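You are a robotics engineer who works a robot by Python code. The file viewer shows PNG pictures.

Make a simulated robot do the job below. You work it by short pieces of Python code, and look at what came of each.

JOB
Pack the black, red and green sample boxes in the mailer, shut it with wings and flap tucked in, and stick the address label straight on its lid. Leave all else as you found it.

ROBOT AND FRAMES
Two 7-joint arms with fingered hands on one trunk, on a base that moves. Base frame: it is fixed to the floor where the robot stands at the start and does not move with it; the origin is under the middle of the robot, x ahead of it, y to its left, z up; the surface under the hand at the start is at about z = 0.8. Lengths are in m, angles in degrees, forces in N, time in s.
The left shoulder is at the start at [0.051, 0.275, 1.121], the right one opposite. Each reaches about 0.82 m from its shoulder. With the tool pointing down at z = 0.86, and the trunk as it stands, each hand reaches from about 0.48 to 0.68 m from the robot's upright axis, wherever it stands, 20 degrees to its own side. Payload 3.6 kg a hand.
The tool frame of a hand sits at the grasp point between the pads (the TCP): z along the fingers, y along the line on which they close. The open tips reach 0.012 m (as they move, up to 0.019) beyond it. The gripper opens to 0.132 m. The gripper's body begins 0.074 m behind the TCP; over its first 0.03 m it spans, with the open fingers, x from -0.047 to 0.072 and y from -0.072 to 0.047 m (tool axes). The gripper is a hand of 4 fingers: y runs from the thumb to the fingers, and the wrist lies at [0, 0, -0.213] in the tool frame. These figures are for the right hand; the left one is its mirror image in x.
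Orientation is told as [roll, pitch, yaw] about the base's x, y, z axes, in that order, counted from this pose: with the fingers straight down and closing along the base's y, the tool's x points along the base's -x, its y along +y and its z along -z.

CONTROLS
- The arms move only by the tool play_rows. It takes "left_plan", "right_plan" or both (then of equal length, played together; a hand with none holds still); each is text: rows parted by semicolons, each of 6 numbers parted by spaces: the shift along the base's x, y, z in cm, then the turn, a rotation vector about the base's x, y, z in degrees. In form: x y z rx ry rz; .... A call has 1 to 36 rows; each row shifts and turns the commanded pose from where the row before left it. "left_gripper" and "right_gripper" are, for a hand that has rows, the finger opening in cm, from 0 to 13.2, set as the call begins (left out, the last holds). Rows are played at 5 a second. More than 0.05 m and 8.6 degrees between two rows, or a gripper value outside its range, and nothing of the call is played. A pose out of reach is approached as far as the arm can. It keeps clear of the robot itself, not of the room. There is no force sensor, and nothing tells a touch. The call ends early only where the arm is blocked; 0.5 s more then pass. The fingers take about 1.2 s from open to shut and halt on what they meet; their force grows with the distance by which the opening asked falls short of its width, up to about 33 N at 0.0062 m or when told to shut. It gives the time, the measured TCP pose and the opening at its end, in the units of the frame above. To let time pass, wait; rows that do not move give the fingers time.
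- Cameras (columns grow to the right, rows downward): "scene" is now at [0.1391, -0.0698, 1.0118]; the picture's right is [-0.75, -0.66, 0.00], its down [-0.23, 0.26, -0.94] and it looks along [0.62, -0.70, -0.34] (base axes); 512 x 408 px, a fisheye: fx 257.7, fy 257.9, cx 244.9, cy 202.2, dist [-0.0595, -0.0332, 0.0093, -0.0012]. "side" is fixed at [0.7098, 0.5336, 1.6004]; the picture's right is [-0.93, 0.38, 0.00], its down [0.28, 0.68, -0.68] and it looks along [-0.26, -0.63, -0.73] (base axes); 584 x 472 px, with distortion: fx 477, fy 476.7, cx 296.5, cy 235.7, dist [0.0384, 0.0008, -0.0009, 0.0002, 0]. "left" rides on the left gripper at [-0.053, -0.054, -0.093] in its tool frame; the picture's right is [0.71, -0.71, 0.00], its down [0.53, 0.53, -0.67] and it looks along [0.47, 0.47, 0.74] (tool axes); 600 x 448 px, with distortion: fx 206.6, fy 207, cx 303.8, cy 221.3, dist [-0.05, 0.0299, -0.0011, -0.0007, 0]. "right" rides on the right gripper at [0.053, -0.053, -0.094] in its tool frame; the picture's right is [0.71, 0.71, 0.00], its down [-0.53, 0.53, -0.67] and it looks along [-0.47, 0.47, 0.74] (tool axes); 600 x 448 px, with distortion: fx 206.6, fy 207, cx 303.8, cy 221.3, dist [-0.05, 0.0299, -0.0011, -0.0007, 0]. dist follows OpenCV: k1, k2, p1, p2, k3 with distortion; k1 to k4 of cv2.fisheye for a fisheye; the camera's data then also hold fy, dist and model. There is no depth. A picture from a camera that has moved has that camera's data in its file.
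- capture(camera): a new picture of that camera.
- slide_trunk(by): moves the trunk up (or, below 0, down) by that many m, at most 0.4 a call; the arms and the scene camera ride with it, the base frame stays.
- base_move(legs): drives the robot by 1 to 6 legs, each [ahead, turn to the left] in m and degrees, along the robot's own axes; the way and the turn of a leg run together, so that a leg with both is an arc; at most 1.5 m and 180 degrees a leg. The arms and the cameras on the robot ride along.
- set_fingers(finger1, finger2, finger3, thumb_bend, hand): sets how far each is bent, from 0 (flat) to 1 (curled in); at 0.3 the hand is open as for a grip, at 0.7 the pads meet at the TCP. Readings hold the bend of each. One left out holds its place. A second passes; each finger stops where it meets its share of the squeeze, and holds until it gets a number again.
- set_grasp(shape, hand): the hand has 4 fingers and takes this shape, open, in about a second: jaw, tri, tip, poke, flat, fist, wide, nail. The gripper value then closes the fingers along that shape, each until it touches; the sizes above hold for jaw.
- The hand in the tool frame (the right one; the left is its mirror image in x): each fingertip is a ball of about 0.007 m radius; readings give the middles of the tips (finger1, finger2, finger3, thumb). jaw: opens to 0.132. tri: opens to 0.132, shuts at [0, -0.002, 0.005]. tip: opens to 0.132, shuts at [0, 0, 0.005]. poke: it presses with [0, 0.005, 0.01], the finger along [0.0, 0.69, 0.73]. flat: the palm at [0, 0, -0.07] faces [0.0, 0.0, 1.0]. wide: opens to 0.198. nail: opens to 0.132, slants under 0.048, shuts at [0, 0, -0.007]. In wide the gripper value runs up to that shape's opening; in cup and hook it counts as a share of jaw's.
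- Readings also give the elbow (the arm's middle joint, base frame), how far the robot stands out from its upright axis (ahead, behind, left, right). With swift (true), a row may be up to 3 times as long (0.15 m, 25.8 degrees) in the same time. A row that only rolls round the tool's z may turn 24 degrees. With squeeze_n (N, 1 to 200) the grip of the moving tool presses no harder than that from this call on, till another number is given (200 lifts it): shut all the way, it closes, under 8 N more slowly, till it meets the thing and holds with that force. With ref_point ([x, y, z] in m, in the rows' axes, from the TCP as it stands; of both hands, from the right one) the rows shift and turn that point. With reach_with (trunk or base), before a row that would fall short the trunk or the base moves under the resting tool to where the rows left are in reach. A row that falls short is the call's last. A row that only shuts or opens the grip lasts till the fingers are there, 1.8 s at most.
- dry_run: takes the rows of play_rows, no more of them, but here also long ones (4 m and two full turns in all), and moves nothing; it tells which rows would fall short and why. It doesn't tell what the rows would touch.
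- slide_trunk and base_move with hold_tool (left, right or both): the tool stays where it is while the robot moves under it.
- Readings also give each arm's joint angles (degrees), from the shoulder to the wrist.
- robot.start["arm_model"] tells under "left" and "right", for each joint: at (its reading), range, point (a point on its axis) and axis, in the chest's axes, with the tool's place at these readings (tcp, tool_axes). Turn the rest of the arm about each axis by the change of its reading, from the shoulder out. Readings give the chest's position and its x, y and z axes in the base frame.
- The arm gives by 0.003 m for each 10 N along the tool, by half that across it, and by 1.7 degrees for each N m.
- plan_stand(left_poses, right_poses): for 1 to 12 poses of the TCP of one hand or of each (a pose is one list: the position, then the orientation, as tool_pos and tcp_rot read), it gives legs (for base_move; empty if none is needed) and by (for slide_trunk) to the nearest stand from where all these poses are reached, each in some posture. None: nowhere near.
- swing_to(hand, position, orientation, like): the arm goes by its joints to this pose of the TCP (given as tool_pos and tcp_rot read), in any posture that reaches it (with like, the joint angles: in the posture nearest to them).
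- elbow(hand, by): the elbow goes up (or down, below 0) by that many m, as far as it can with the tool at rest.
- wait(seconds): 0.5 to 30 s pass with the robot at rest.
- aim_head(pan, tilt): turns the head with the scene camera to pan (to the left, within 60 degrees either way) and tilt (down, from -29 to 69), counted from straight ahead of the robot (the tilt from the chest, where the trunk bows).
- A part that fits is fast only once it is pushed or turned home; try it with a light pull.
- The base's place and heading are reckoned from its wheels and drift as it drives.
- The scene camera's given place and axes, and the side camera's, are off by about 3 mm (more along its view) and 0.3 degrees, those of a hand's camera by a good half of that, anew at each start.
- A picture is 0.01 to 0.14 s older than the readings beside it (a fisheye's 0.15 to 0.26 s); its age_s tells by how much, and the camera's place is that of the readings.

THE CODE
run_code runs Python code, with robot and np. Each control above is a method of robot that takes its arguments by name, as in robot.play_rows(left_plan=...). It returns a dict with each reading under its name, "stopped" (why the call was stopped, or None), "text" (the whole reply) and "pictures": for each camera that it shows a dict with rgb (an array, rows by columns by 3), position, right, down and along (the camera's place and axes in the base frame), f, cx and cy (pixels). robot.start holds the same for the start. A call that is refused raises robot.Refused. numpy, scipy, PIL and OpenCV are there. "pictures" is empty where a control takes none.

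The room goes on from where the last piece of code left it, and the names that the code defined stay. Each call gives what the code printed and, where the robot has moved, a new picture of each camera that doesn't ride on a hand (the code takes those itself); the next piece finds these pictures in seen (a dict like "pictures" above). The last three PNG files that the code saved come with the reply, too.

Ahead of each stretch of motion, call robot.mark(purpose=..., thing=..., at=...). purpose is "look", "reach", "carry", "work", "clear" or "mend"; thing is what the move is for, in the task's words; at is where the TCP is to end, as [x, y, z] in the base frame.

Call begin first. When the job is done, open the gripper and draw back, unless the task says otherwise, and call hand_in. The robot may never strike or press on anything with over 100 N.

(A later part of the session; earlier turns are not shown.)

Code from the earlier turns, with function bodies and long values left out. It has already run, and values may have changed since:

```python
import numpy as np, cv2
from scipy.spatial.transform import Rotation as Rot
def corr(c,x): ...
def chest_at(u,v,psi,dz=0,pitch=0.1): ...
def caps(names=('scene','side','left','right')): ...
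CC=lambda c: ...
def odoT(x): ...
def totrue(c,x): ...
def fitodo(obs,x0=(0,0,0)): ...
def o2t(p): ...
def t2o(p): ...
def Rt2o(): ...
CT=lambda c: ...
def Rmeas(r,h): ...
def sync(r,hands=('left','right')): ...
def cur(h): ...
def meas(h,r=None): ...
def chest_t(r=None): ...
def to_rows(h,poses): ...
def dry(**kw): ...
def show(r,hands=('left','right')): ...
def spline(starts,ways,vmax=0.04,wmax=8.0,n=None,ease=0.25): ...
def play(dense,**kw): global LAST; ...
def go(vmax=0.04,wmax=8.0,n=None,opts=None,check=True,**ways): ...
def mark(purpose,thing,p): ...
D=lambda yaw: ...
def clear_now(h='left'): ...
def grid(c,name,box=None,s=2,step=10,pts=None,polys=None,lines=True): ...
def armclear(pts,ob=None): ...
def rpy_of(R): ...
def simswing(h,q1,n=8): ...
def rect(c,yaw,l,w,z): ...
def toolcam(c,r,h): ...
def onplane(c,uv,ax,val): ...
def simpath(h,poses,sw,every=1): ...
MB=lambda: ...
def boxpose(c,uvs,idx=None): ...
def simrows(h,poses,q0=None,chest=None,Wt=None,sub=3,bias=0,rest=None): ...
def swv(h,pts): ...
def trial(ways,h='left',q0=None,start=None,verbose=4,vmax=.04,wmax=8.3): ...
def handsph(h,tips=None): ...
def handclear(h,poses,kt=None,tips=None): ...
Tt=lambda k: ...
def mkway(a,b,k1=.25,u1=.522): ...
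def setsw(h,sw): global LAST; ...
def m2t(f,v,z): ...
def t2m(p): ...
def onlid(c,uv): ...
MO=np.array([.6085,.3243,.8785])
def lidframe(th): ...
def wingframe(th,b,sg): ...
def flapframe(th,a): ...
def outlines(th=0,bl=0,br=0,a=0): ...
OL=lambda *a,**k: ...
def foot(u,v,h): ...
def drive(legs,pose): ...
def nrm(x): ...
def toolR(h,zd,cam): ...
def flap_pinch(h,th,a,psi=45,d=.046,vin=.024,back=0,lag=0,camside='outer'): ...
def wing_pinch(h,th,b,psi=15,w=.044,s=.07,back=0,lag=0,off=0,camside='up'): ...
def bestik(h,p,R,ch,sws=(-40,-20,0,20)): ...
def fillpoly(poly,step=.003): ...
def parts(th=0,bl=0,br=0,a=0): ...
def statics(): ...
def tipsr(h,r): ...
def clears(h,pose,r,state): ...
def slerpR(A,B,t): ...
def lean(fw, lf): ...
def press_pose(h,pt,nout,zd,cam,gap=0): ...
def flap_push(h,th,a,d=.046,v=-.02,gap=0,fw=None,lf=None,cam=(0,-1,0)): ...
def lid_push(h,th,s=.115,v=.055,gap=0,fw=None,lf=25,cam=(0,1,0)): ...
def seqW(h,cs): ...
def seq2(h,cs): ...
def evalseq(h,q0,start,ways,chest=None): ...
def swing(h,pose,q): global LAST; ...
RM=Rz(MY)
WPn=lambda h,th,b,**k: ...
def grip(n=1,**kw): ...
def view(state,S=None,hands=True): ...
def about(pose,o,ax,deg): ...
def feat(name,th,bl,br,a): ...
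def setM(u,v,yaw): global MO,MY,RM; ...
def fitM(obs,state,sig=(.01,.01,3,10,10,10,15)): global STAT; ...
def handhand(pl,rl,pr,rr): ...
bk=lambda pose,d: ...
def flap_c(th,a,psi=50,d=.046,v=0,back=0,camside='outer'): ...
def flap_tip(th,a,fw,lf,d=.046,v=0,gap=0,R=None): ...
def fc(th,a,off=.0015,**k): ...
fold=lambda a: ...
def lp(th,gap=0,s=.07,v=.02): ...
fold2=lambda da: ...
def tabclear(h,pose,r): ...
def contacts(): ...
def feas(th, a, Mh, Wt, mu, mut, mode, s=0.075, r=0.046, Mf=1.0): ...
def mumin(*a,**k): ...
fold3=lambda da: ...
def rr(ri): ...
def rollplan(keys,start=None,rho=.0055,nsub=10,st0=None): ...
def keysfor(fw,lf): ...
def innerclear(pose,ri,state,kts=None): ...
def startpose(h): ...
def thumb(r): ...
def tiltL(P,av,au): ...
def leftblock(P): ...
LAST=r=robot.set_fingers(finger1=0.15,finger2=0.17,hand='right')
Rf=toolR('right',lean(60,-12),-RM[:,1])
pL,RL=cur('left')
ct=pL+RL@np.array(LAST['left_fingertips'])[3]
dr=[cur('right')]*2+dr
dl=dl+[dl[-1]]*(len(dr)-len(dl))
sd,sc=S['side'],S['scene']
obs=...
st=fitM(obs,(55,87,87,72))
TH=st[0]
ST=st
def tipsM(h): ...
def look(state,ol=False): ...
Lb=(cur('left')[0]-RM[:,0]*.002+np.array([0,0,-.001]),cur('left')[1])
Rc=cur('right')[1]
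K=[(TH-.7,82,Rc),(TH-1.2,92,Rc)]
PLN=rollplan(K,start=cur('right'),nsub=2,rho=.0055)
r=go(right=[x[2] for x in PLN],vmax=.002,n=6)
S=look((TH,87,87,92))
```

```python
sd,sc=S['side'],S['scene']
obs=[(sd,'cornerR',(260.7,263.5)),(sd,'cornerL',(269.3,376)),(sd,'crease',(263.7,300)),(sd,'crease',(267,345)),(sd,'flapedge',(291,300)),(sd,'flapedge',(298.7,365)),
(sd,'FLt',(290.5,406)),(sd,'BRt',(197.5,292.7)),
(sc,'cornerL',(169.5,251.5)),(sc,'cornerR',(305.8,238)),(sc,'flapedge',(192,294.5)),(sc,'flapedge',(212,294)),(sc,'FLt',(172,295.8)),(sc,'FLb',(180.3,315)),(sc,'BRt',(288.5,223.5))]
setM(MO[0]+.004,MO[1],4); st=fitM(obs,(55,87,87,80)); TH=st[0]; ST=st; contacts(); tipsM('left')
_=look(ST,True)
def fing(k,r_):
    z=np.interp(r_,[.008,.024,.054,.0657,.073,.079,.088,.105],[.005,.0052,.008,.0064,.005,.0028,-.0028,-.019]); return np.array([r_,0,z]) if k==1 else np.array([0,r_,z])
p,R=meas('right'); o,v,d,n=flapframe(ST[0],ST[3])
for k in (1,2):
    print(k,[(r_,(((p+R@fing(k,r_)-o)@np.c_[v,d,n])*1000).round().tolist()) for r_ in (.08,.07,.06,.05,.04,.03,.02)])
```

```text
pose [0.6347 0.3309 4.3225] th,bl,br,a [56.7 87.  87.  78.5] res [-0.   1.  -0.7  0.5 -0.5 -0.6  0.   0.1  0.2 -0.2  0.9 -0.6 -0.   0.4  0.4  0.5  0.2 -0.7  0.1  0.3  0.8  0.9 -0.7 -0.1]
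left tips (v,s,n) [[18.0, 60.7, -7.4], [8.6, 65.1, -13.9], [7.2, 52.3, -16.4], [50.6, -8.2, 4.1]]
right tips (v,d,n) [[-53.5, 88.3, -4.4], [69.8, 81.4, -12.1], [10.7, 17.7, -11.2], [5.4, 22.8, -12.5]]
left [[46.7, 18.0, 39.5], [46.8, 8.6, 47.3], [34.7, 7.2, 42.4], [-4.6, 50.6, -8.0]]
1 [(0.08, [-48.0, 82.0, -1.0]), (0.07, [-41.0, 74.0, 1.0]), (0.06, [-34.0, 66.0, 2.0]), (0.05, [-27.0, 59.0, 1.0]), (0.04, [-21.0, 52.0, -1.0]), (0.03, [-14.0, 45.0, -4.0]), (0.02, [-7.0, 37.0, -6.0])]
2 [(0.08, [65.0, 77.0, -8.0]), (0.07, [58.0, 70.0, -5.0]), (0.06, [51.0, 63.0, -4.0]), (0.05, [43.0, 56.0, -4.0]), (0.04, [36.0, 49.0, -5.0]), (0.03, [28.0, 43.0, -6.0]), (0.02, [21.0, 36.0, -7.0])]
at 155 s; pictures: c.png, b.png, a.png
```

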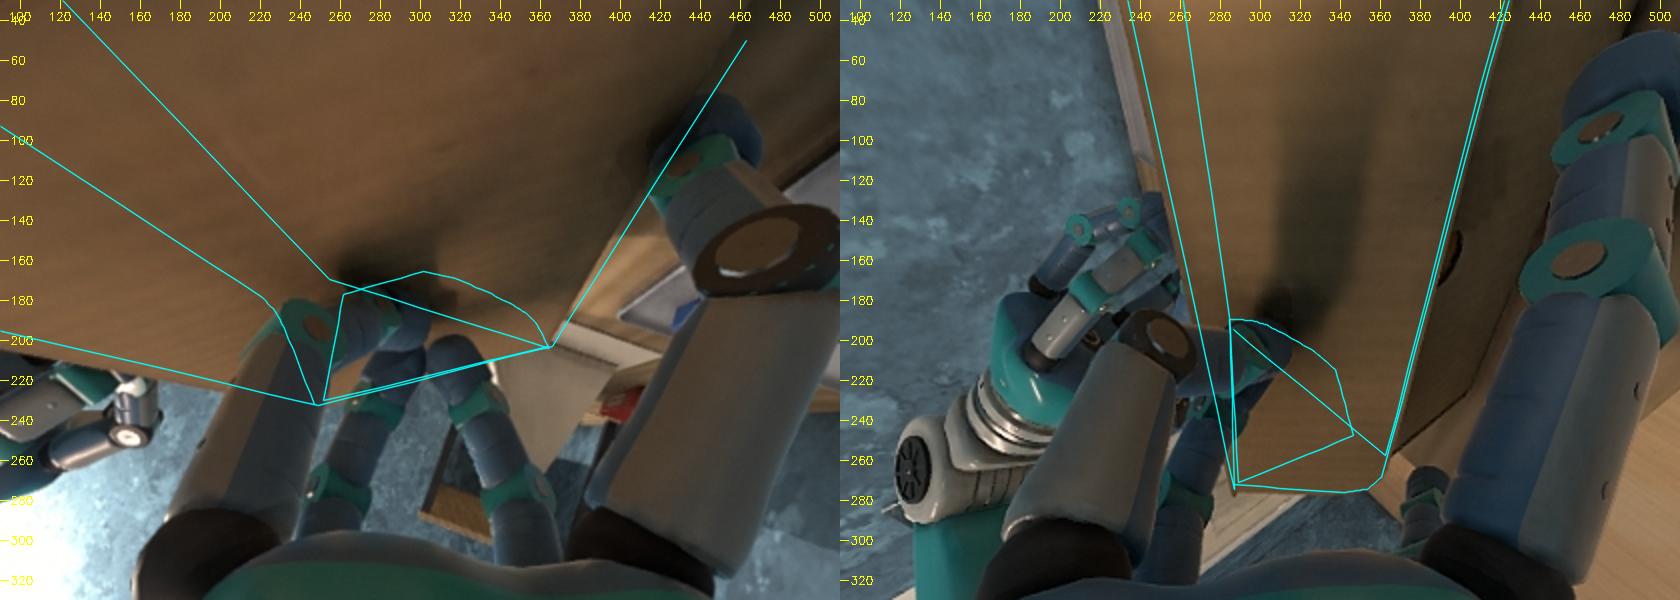

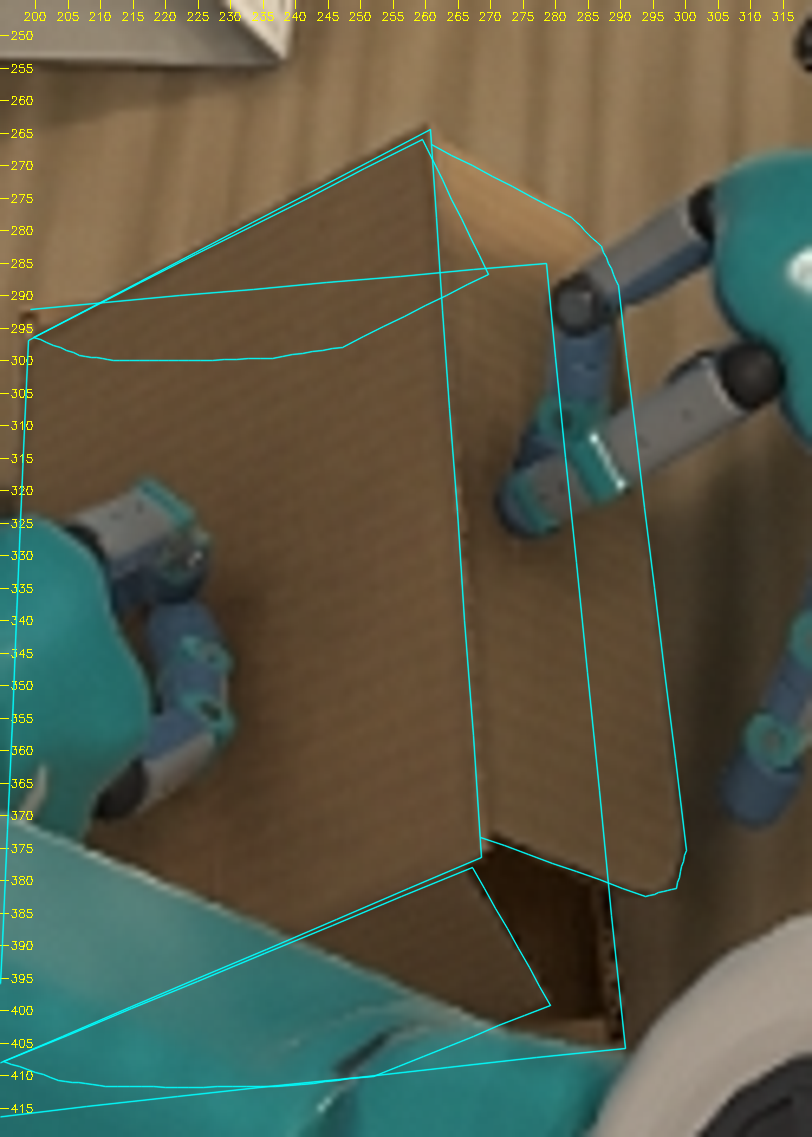

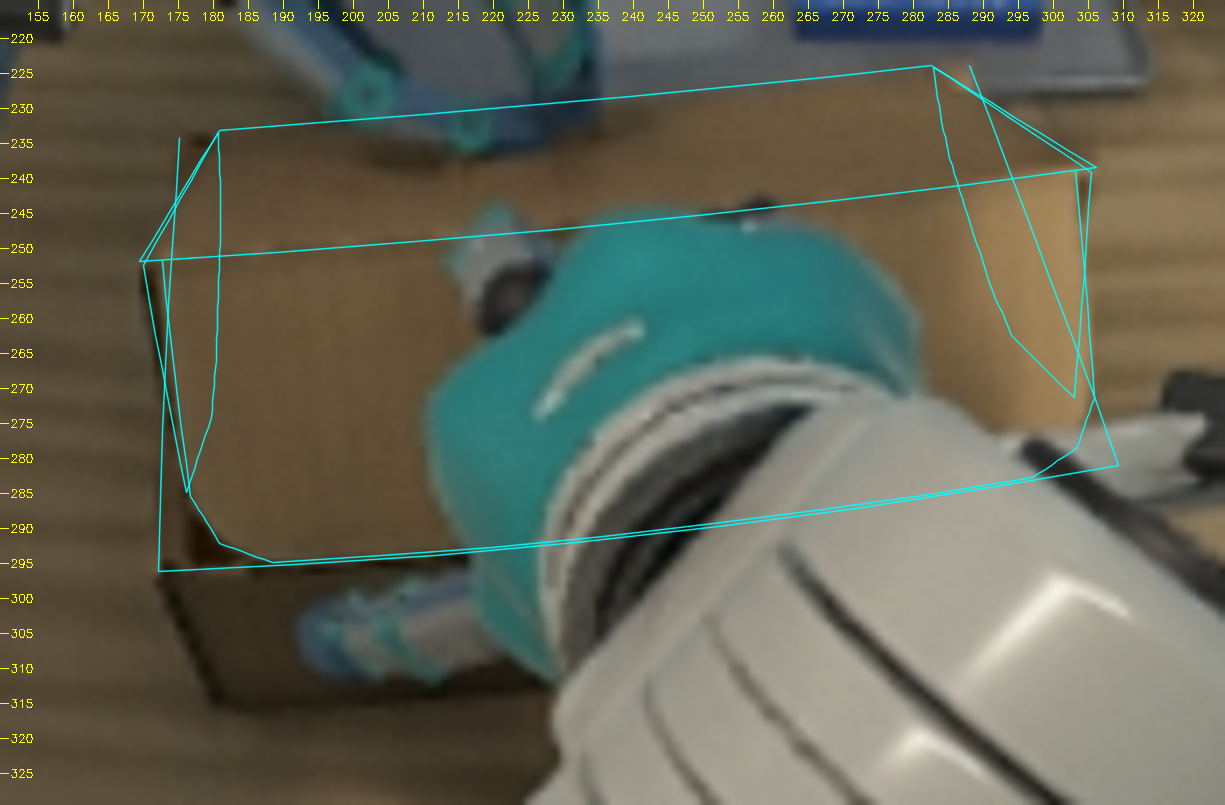

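```python
o,v,d,n=flapframe(ST[0],ST[3]); Rc=cur('right')[1]
def rotv(ax,deg): return Rot.from_rotvec(np.radians(deg)*nrm(ax)).as_matrix()
def fpaths(p,R,st_=None):
    o,v,d,n=flapframe(*(st_ or (ST[0],ST[3])))
    for k in (1,2): print('  ',k,[(r_,(((p+R@fing(k,r_)-o)@np.c_[v,d,n])*1000).round().tolist()) for r_ in (.08,.07,.06,.04,.02)])
    print('   out',[(((p+R@t-o)@np.c_[v,d,n])*1000).round(1).tolist() for t in np.array(LAST['right_fingertips'])[2:]])
def rollabout(P,Q,tip,nrml,rho=.008):
    c=P[0]+P[1]@tip; om=Rot.from_matrix(Q).as_rotvec(); c2=c+rho*np.cross(om,-nrml); R=Q@P[1]; return c2-R@tip,R
t3=np.array(LAST['right_fingertips'])[2]
for pit,yaw in ((12,4),(12,-4),(14,5),(14,-5)):
    Q=rotv(v,pit)@rotv(d,yaw); Pm=rollabout(meas('right'),Q,t3,n); print(pit,yaw,Pm[1][:,2].round(2)); fpaths(*Pm)
```

```text
12 4 [ 0.65  0.04 -0.76]
   1 [(0.08, [-48.0, 80.0, -18.0]), (0.07, [-41.0, 73.0, -14.0]), (0.06, [-34.0, 66.0, -12.0]), (0.04, [-21.0, 51.0, -11.0]), (0.02, [-7.0, 36.0, -11.0])]
   2 [(0.08, [65.0, 75.0, -17.0]), (0.07, [58.0, 69.0, -13.0]), (0.06, [51.0, 62.0, -11.0]), (0.04, [36.0, 49.0, -10.0]), (0.02, [21.0, 35.0, -11.0])]
   out [[11.3, 16.0, -11.2], [6.0, 20.6, -13.9]]
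12 -4 [ 0.63  0.18 -0.75]
   1 [(0.08, [-47.0, 82.0, -10.0]), (0.07, [-40.0, 74.0, -7.0]), (0.06, [-34.0, 67.0, -6.0]), (0.04, [-20.0, 52.0, -7.0]), (0.02, [-8.0, 37.0, -9.0])]
   2 [(0.08, [65.0, 74.0, -24.0]), (0.07, [58.0, 67.0, -19.0]), (0.06, [50.0, 61.0, -16.0]), (0.04, [36.0, 48.0, -14.0]), (0.02, [20.0, 35.0, -12.0])]
   out [[10.2, 16.0, -11.2], [4.7, 20.8, -13.2]]
14 5 [ 0.62  0.02 -0.78]
   1 [(0.08, [-48.0, 79.0, -21.0]), (0.07, [-41.0, 72.0, -17.0]), (0.06, [-34.0, 65.0, -14.0]), (0.04, [-21.0, 51.0, -13.0]), (0.02, [-7.0, 36.0, -12.0])]
   2 [(0.08, [65.0, 75.0, -18.0]), (0.07, [58.0, 69.0, -14.0]), (0.06, [50.0, 62.0, -12.0]), (0.04, [36.0, 48.0, -11.0]), (0.02, [21.0, 35.0, -11.0])]
   out [[11.4, 15.7, -11.2], [6.2, 20.2, -14.1]]
14 -5 [ 0.6   0.19 -0.77]
   1 [(0.08, [-47.0, 82.0, -11.0]), (0.07, [-40.0, 74.0, -8.0]), (0.06, [-33.0, 67.0, -7.0]), (0.04, [-20.0, 52.0, -7.0]), (0.02, [-8.0, 37.0, -9.0])]
   2 [(0.08, [64.0, 73.0, -27.0]), (0.07, [58.0, 67.0, -22.0]), (0.06, [50.0, 60.0, -18.0]), (0.04, [35.0, 47.0, -15.0]), (0.02, [20.0, 34.0, -13.0])]
   out [[10.0, 15.7, -11.2], [4.6, 20.4, -13.2]]
at 155 s; pictures: none, as the robot has not moved
```

```python
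Q=rotv(v,14)@rotv(d,4); Pm=rollabout(cur('right'),Q,t3,n,rho=.009)
print(innerclear(Pm,(.088,.087),ST),innerclear(Pm,(.02,.04),ST)); trial([Pm],h='right',verbose=0)
mark('work','flap',Pm[0])
r=go(right=[rollabout(cur('right'),rotv(v,7)@rotv(d,2),t3,n,rho=.009),Pm],wmax=4); show(r,['right']); fpaths(*meas('right'))
S=look(ST,True)
```

```text
{'f1': [22, 55], 'f2': [17, 52], 'out': [18, 89], 'body': [82, 132]} {'f1': [0, 52], 'f2': [1, 46], 'out': [18, 89], 'body': [82, 132]}
rows 4 min clear 0.388 at 0, max err 0.000, joint margin 14 end [  7.  -9. -46.  98. -25. -78. -95.] -91
t 156.8 stopped None base [0.2103, 0.2754, -25.1] chest [0.2089, 0.2753, 1.3522]
right uvz [0.49   0.3279 0.9527] err [-2.9  0.9  2.7] z-axis [ 0.62  0.04 -0.79] y-axis [-0.58  0.7  -0.42] gap 0.0729 bend [0.15, 0.17, 0.71, 0.72] 
   q [8.4, -6.8, -47.9, 99.4, -23.5, -80.4, -92.9] elbow [0.1595 0.1181 1.0518]
   1 [(0.08, [-46.0, 80.0, -22.0]), (0.07, [-39.0, 73.0, -18.0]), (0.06, [-32.0, 66.0, -15.0]), (0.04, [-19.0, 51.0, -13.0]), (0.02, [-6.0, 36.0, -13.0])]
   2 [(0.08, [67.0, 75.0, -20.0]), (0.07, [60.0, 68.0, -16.0]), (0.06, [52.0, 62.0, -14.0]), (0.04, [37.0, 48.0, -13.0]), (0.02, [23.0, 35.0, -13.0])]
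   out [[12.8, 16.0, -12.4], [8.1, 20.6, -16.5]]
at 157 s; pictures: scene, side, c.png, b.png, a.png
```

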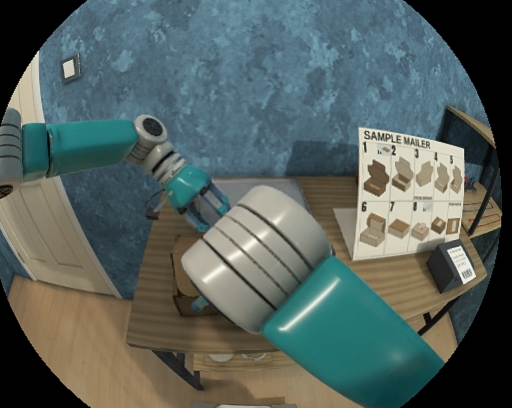

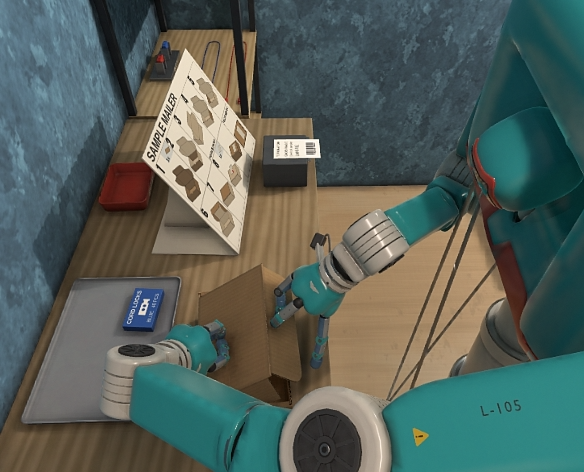

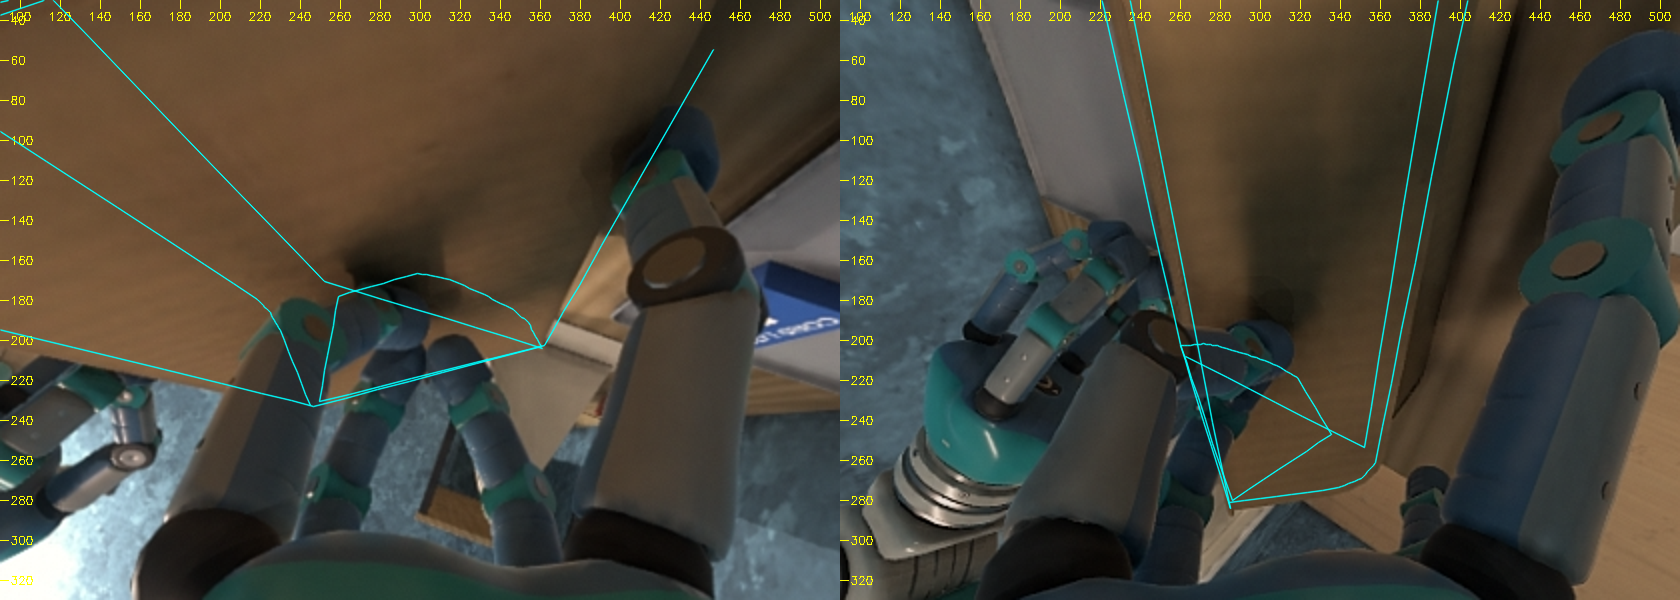

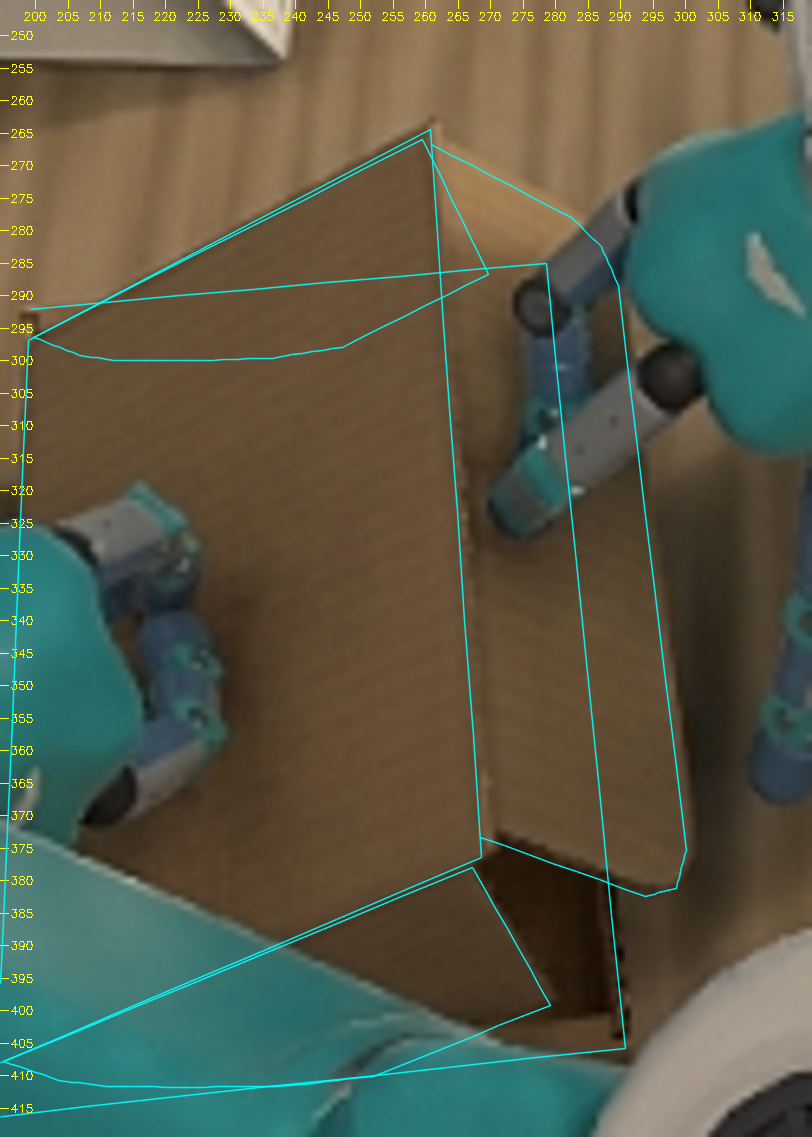

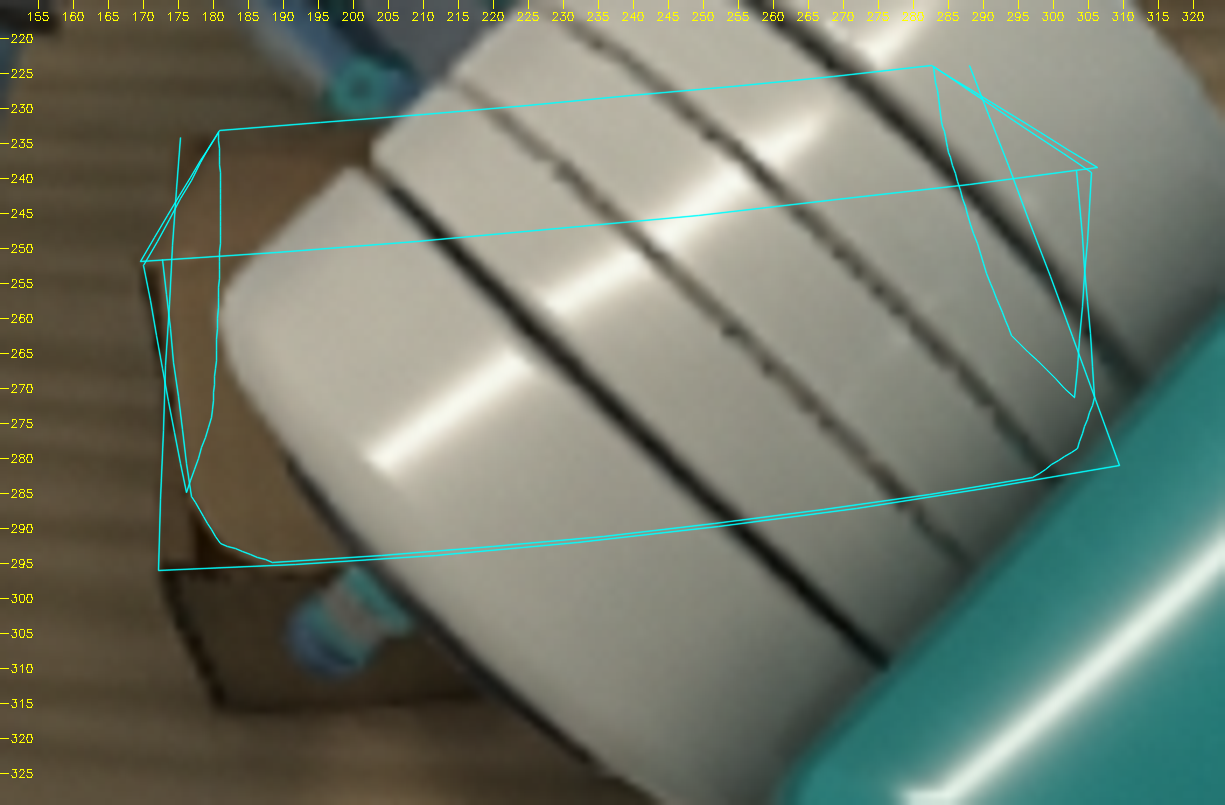

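```python
LAST=r=robot.set_fingers(finger1=0.60,finger2=0.50,hand='right'); print(r['right_bend'])
need=max(.60-r['right_bend'][0],.5-r['right_bend'][1])
if need>.03:
    LAST=r=robot.wait(seconds=float(np.clip(need/.15,.5,2.2))); print(r['right_bend'])
show(r); print(np.array(r['right_fingertips']),np.array(r['left_fingertips'])); contacts()
S=look(ST,True)
```

```text
[0.36, 0.34, 0.71, 0.72]
[0.55, 0.42, 0.7, 0.77]
t 159.7 stopped None base [0.2103, 0.2754, -25.1] chest [0.2091, 0.2752, 1.3521]
left uvz [0.5976 0.3468 0.9246] err [5.5 3.5 0.9] z-axis [-0.29 -0.65 -0.7 ] y-axis [-0.55 -0.49  0.68] gap 0.056 bend [0.69, 0.68, 0.69, 0.34] 
   q [55.0, 15.1, -59.5, 36.0, 109.5, -68.5, -116.0] elbow [0.4257 0.6115 1.1942]
right uvz [0.4898 0.3263 0.9506] err [-3.1 -0.6  0.6] z-axis [ 0.62  0.03 -0.79] y-axis [-0.58  0.7  -0.42] gap 0.0158 bend [0.55, 0.42, 0.7, 0.77] 
   q [8.5, -6.9, -47.9, 99.2, -23.5, -80.5, -92.9] elbow [0.1595 0.1181 1.0518]
[[ 0.0288  0.      0.0098]
 [-0.0002  0.0523  0.009 ]
 [-0.0072  0.0001  0.0041]
 [-0.0002 -0.0013  0.0011]] [[-0.0078 -0.0001  0.0052]
 [-0.0002  0.0095  0.0057]
 [ 0.0086 -0.0002  0.0058]
 [-0.0003 -0.0709  0.0057]]
left tips (v,s,n) [[20.5, 58.5, -10.3], [11.0, 62.9, -16.7], [9.6, 50.1, -19.4], [47.1, -6.1, 3.3]]
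right tips (v,d,n) [[-13.1, 45.0, -8.2], [45.1, 58.6, -9.9], [11.3, 17.9, -10.2], [5.6, 21.8, -13.8]]
at 160 s; pictures: scene, side, c.png, b.png, a.png
```

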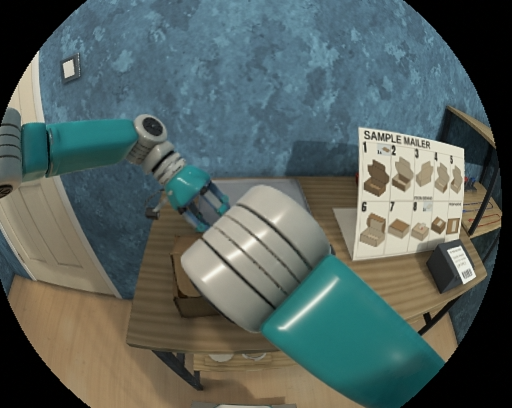

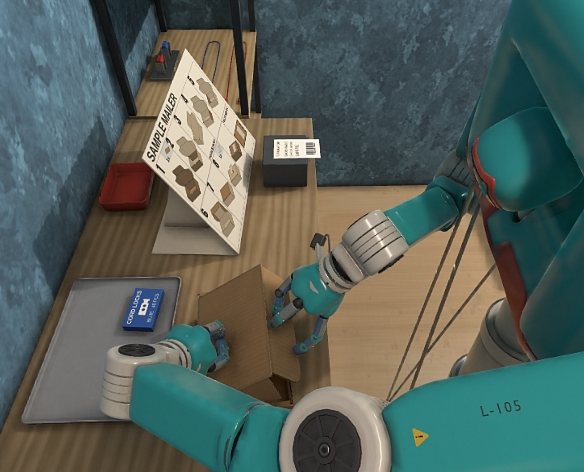

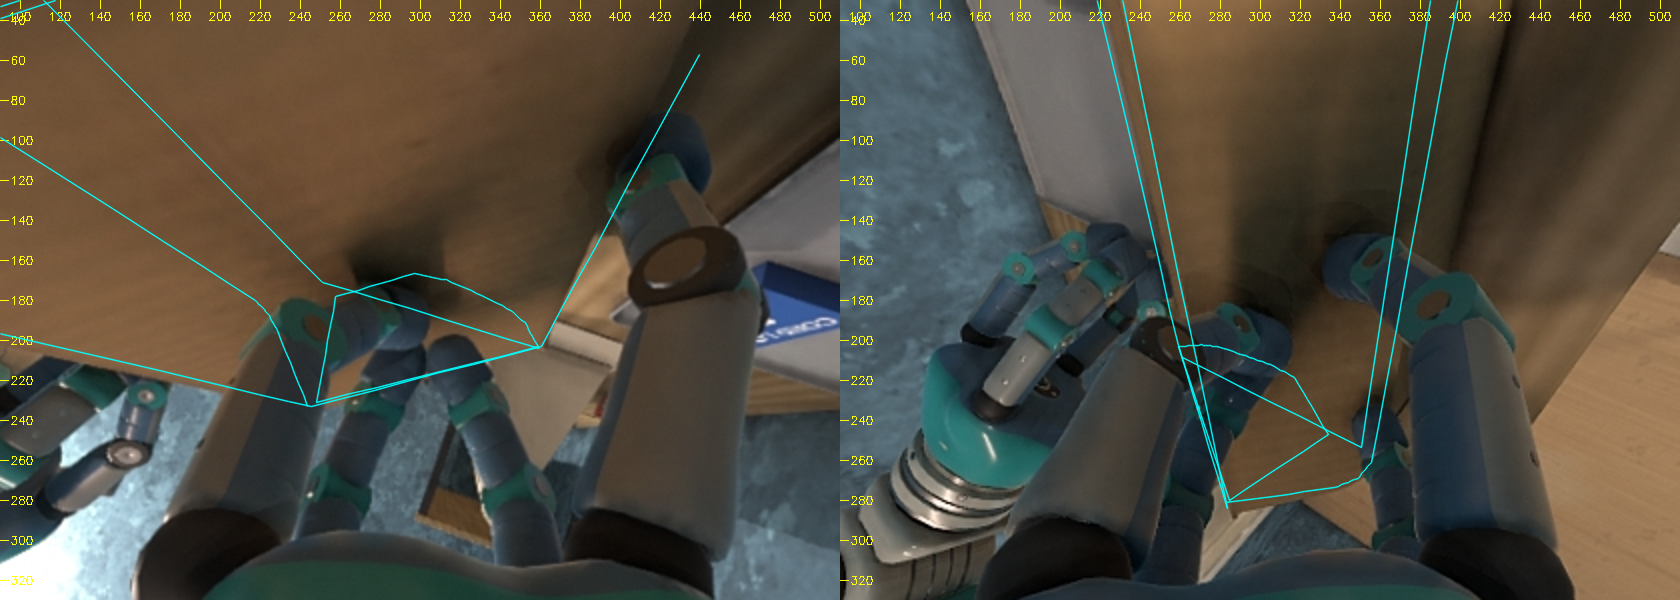

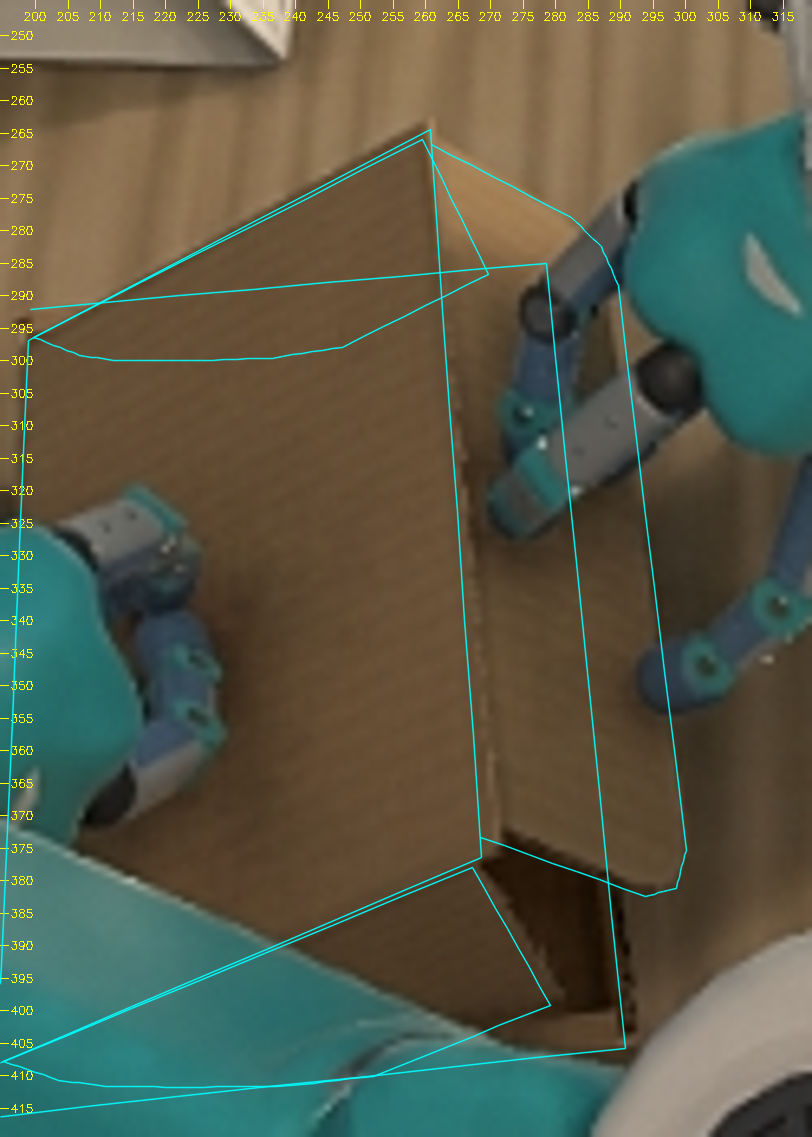

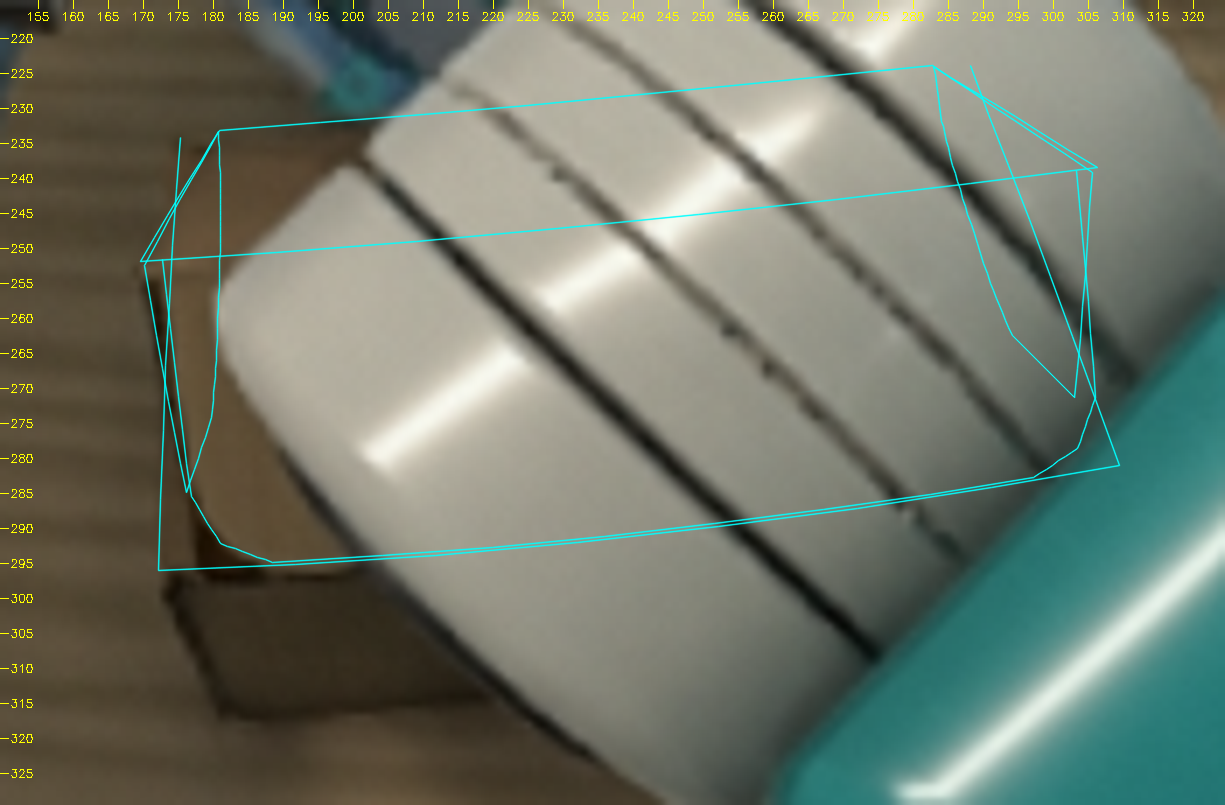

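```python
r=play({'right':[cur('right')]},squeeze_n=28); print(r['right_bend'])
LAST=r=robot.set_fingers(finger1=0.55,finger2=0.51,hand='right'); print(r['right_bend'])
show(r); print(np.array(r['right_fingertips']),np.array(r['left_fingertips'])); contacts()
S=look(ST,False)
```

```text
[0.57, 0.48, 0.7, 0.77]
[0.55, 0.51, 0.71, 0.77]
t 161.7 stopped None base [0.2103, 0.2754, -25.1] chest [0.2089, 0.2754, 1.3522]
left uvz [0.5963 0.3464 0.9232] err [ 4.1  3.1 -0.5] z-axis [-0.3  -0.65 -0.7 ] y-axis [-0.55 -0.49  0.68] gap 0.0574 bend [0.69, 0.68, 0.69, 0.34] 
   q [55.0, 15.0, -59.4, 35.6, 109.8, -68.8, -116.3] elbow [0.4253 0.6104 1.1917]
right uvz [0.4903 0.3265 0.9533] err [-2.5 -0.4  3.3] z-axis [ 0.62  0.04 -0.79] y-axis [-0.58  0.7  -0.42] gap 0.0167 bend [0.55, 0.51, 0.71, 0.77] 
   q [8.5, -6.8, -47.9, 99.3, -23.5, -80.4, -92.9] elbow [0.1595 0.1181 1.0518]
[[ 0.0308 -0.0003  0.0059]
 [ 0.0004  0.0394  0.0055]
 [-0.0066 -0.0003  0.0031]
 [-0.0006 -0.0005  0.0013]] [[-0.0078 -0.0001  0.0052]
 [-0.0002  0.0095  0.0057]
 [ 0.0086 -0.0002  0.0058]
 [ 0.0001 -0.0715  0.0053]]
left tips (v,s,n) [[20.2, 58.9, -8.4], [10.7, 63.3, -14.9], [9.3, 50.5, -17.5], [46.7, -6.4, 5.1]]
right tips (v,d,n) [[-14.5, 43.4, -13.5], [35.3, 47.7, -14.1], [10.8, 15.7, -12.8], [6.6, 19.7, -15.1]]
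at 162 s; pictures: scene, side, c.png, b.png, a.png
```

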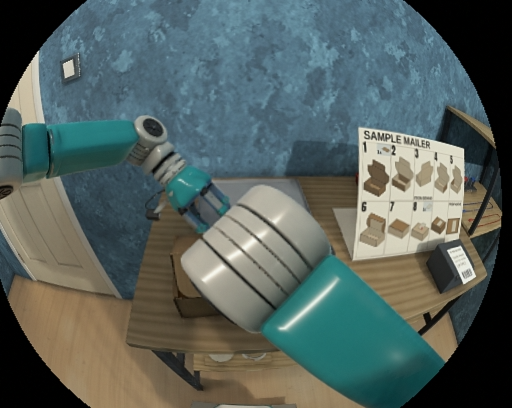

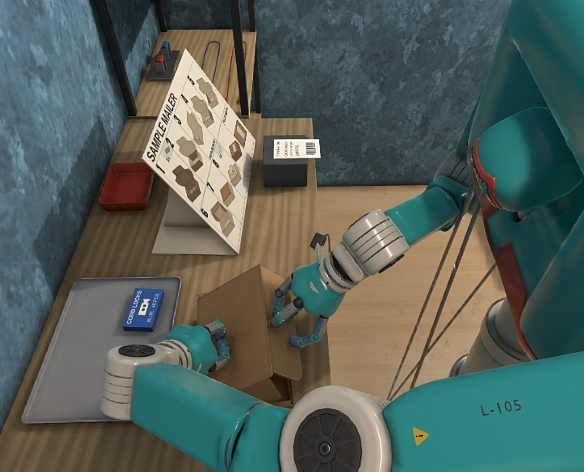

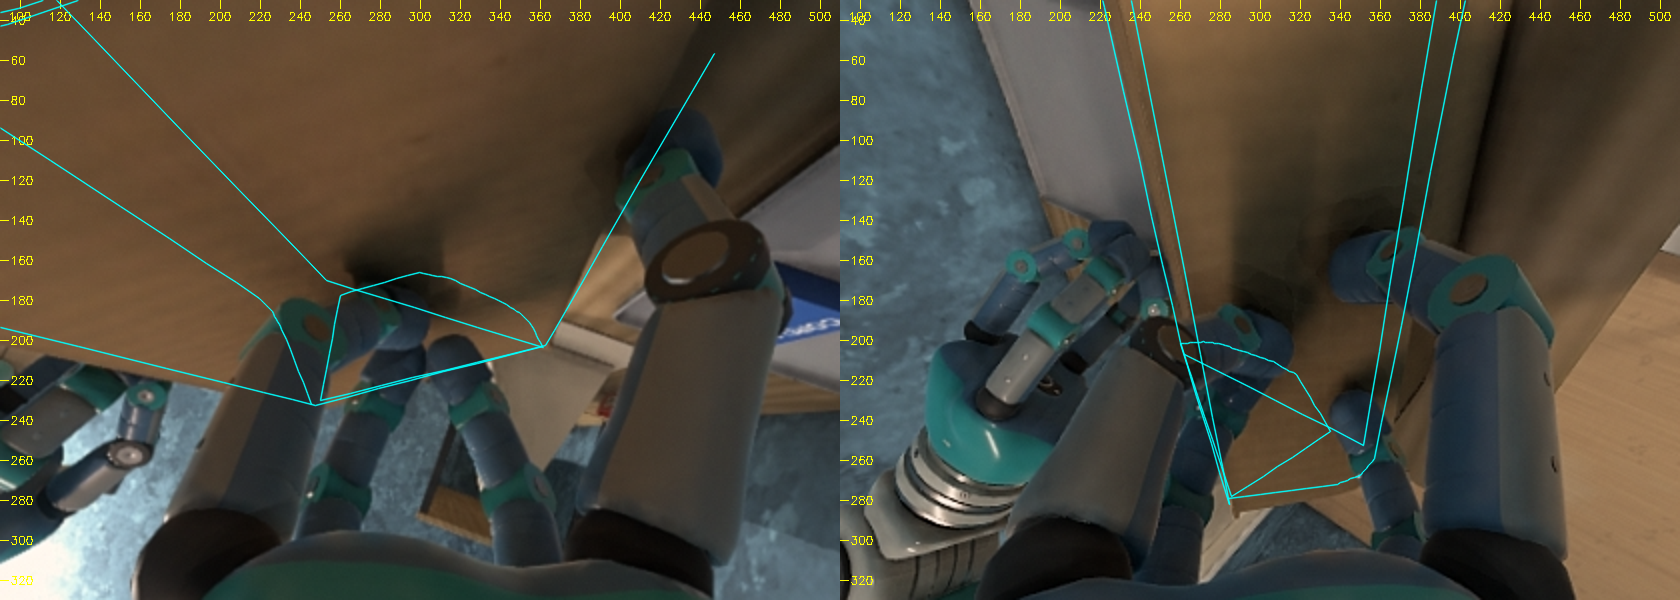

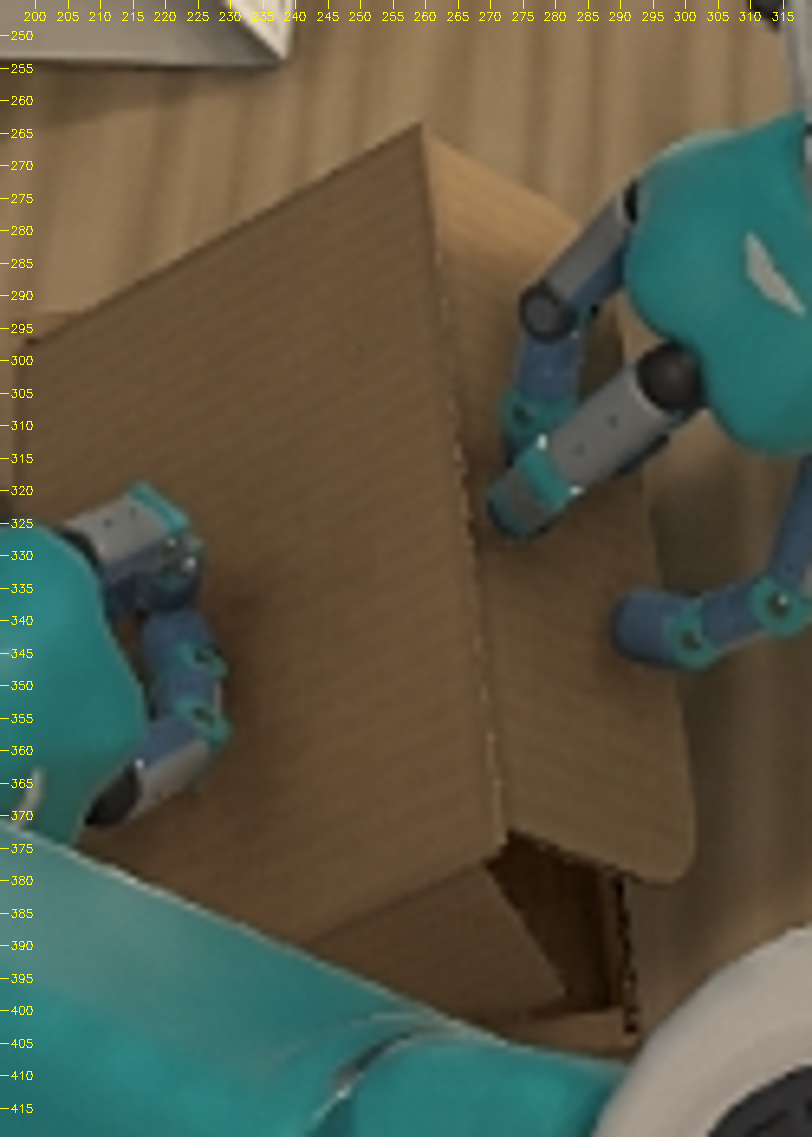

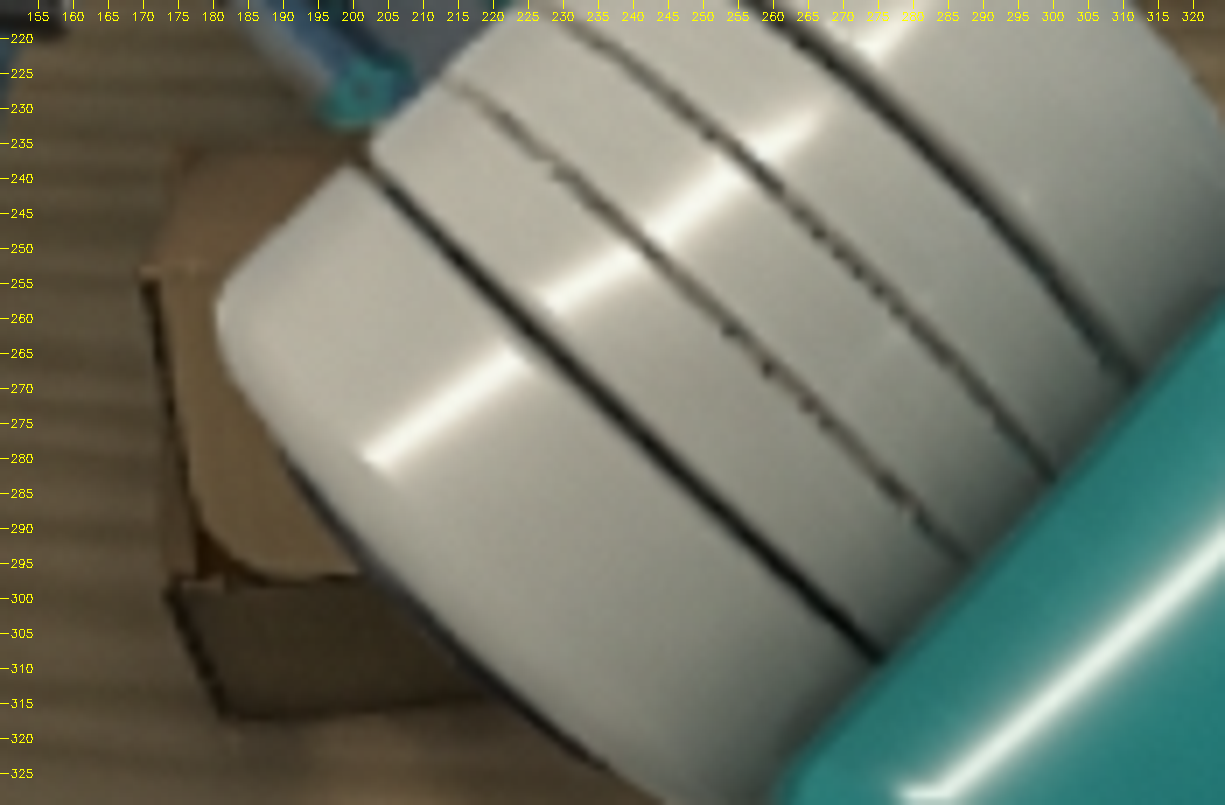

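```python
sd,sc=S['side'],S['scene']
obs=[(sd,'cornerR',(259.5,263.5)),(sd,'cornerL',(271.5,375)),(sd,'crease',(263.5,300)),(sd,'crease',(268.3,345)),(sd,'flapedge',(290.5,297)),(sd,'flapedge',(301,367)),
(sd,'FLt',(292.8,404.7)),
(sc,'cornerL',(169.8,253.3)),(sc,'flapedge',(192,297)),(sc,'FLt',(173,298)),(sc,'FLb',(181.3,317))]
st=fitM(obs,(56.5,87,87,77)); TH=st[0]; ST=st; contacts(); tipsM('left')
o,v,d,n=flapframe(ST[0],ST[3]); TR=np.array(LAST['right_fingertips']); PR=cur('right')
def Fr(th,a): o,v,d,n=flapframe(th,a); return o,np.c_[v,d,n]
def withflap(P,st0,th,a):
    o0,F0=Fr(st0[0],st0[3]); o1,F1=Fr(th,a); Q=F1@F0.T; return o1+Q@(P[0]-o0),Q@P[1]
Prel=rollabout(PR,rotv(v,-9),TR[1],n,rho=.008)
print([(((Prel[0]+Prel[1]@t-o)@np.c_[v,d,n])*1000).round(1).tolist() for t in TR])
seq=[(TH,ST[3]+6),(TH,92),(TH+.5,102),(59,107),(62,108),(66,107)]
ws=[withflap(Prel,ST,*x) for x in seq]
for x,w in zip(seq,ws): print(np.round(x,1),w[0].round(3),w[1][:,2].round(2),innerclear(w,(.031,.039),(x[0],87,87,x[1])),tabclear('right',w,np.array([.031,.039,.007,.003])))
trial(ws,h='right',verbose=2)
```

```text
pose [0.6334 0.3327 5.6753] th,bl,br,a [56.7 87.  87.  78.2] res [ 0.4  0.6 -0.4  0.6 -0.  -0.3  0.1  0.1  0.3 -0.2  0.2  0.2 -0.7  0.1 -0.   0.8  0.6]
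left tips (v,s,n) [[19.3, 57.5, -9.3], [9.8, 62.1, -15.6], [8.1, 49.4, -18.2], [44.7, -8.4, 3.8]]
right tips (v,d,n) [[-12.7, 43.0, -12.6], [37.2, 46.4, -12.3], [12.1, 14.8, -11.6], [8.0, 18.9, -14.0]]
left [[43.0, 19.3, 39.3], [43.3, 9.8, 47.2], [31.3, 8.1, 42.3], [-4.9, 44.7, -7.8]]
[[-12.5, 44.9, -8.9], [37.4, 48.2, -7.9], [12.3, 16.9, -12.4], [8.2, 21.4, -14.1]]
[56.7 84.2] [0.489 0.327 0.949] [ 0.8   0.05 -0.59] {'f1': [0, 43], 'f2': [-1, 40], 'out': [24, 88], 'body': [86, 121]} 116
[56.7 92. ] [0.49  0.327 0.945] [ 0.88  0.06 -0.48] {'f1': [0, 38], 'f2': [-1, 35], 'out': [24, 83], 'body': [86, 111]} 111
[ 57.2 102. ] [0.492 0.327 0.94 ] [ 0.95  0.07 -0.31] {'f1': [0, 31], 'f2': [-1, 29], 'out': [24, 76], 'body': [86, 97]} 105
[ 59 107] [0.492 0.327 0.934] [ 0.98  0.07 -0.2 ] {'f1': [0, 24], 'f2': [-1, 22], 'out': [24, 69], 'body': [86, 87]} 92
[ 62 108] [0.489 0.327 0.926] [ 0.99  0.07 -0.13] {'f1': [0, 16], 'f2': [-1, 14], 'out': [24, 61], 'body': [86, 82]} 81
[ 66 107] [0.486 0.326 0.916] [ 0.99  0.07 -0.08] {'f1': [0, 7], 'f2': [-1, 5], 'out': [24, 51], 'body': [86, 79]} 69
rows 8 min clear 0.372 at 7, max err 0.000, joint margin 17 end [  6.   1. -65.  72. -91. -56. -24.] -81
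    [0.492 0.327 0.95 ] [  8.  -6. -49.  98. -25. -77. -91.] -88 c0.391
    [0.489 0.327 0.949] [  4.  -2. -55.  98. -39. -65. -80.] -87 c0.399
    [0.492 0.327 0.941] [  2.   1. -58.  90. -62. -52. -59.] -87 c0.391
    [0.488 0.327 0.923] [  5.   1. -64.  75. -88. -54. -29.] -82 c0.374
at 162 s; pictures: none, as the robot has not moved
```

```python
ST0=ST
w1=withflap(rollabout(PR,rotv(v,-7),TR[1],n,rho=.008),ST,TH,ST[3]+3); w2=withflap(Prel,ST,TH,92)
mark('work','flap',w2[0])
r=go(right=[w1,w2],wmax=3.5); show(r); print(np.array(r['right_fingertips']),np.array(r['left_fingertips']))
S=look((TH,87,87,95),False)
```

```text
t 164.0 stopped None base [0.2103, 0.2754, -25.1] chest [0.2087, 0.2751, 1.3522]
left uvz [0.5917 0.3433 0.9247] err [-0.5 -0.   1. ] z-axis [-0.31 -0.66 -0.69] y-axis [-0.54 -0.48  0.69] gap 0.0598 bend [0.69, 0.68, 0.69, 0.38] 
   q [54.9, 14.6, -59.2, 35.4, 110.2, -69.1, -116.5] elbow [0.428  0.6088 1.1875]
right uvz [0.4888 0.3284 0.9455] err [-1.6  1.7  0.3] z-axis [ 0.87  0.06 -0.49] y-axis [-0.38  0.72 -0.59] gap 0.0167 bend [0.55, 0.52, 0.7, 0.75] 
   q [2.6, -0.1, -56.9, 95.9, -47.6, -59.1, -72.4] elbow [0.1244 0.0862 1.0441]
[[ 0.0323 -0.0005  0.0049]
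 [-0.0003  0.0374  0.0043]
 [-0.0081 -0.0003  0.0042]
 [ 0.0002  0.0004  0.    ]] [[-0.0078 -0.0001  0.0052]
 [-0.0002  0.0095  0.0057]
 [ 0.0086 -0.0002  0.0058]
 [-0.0001 -0.0743  0.0011]]
at 164 s; pictures: scene, side, c.png, b.png, a.png
```

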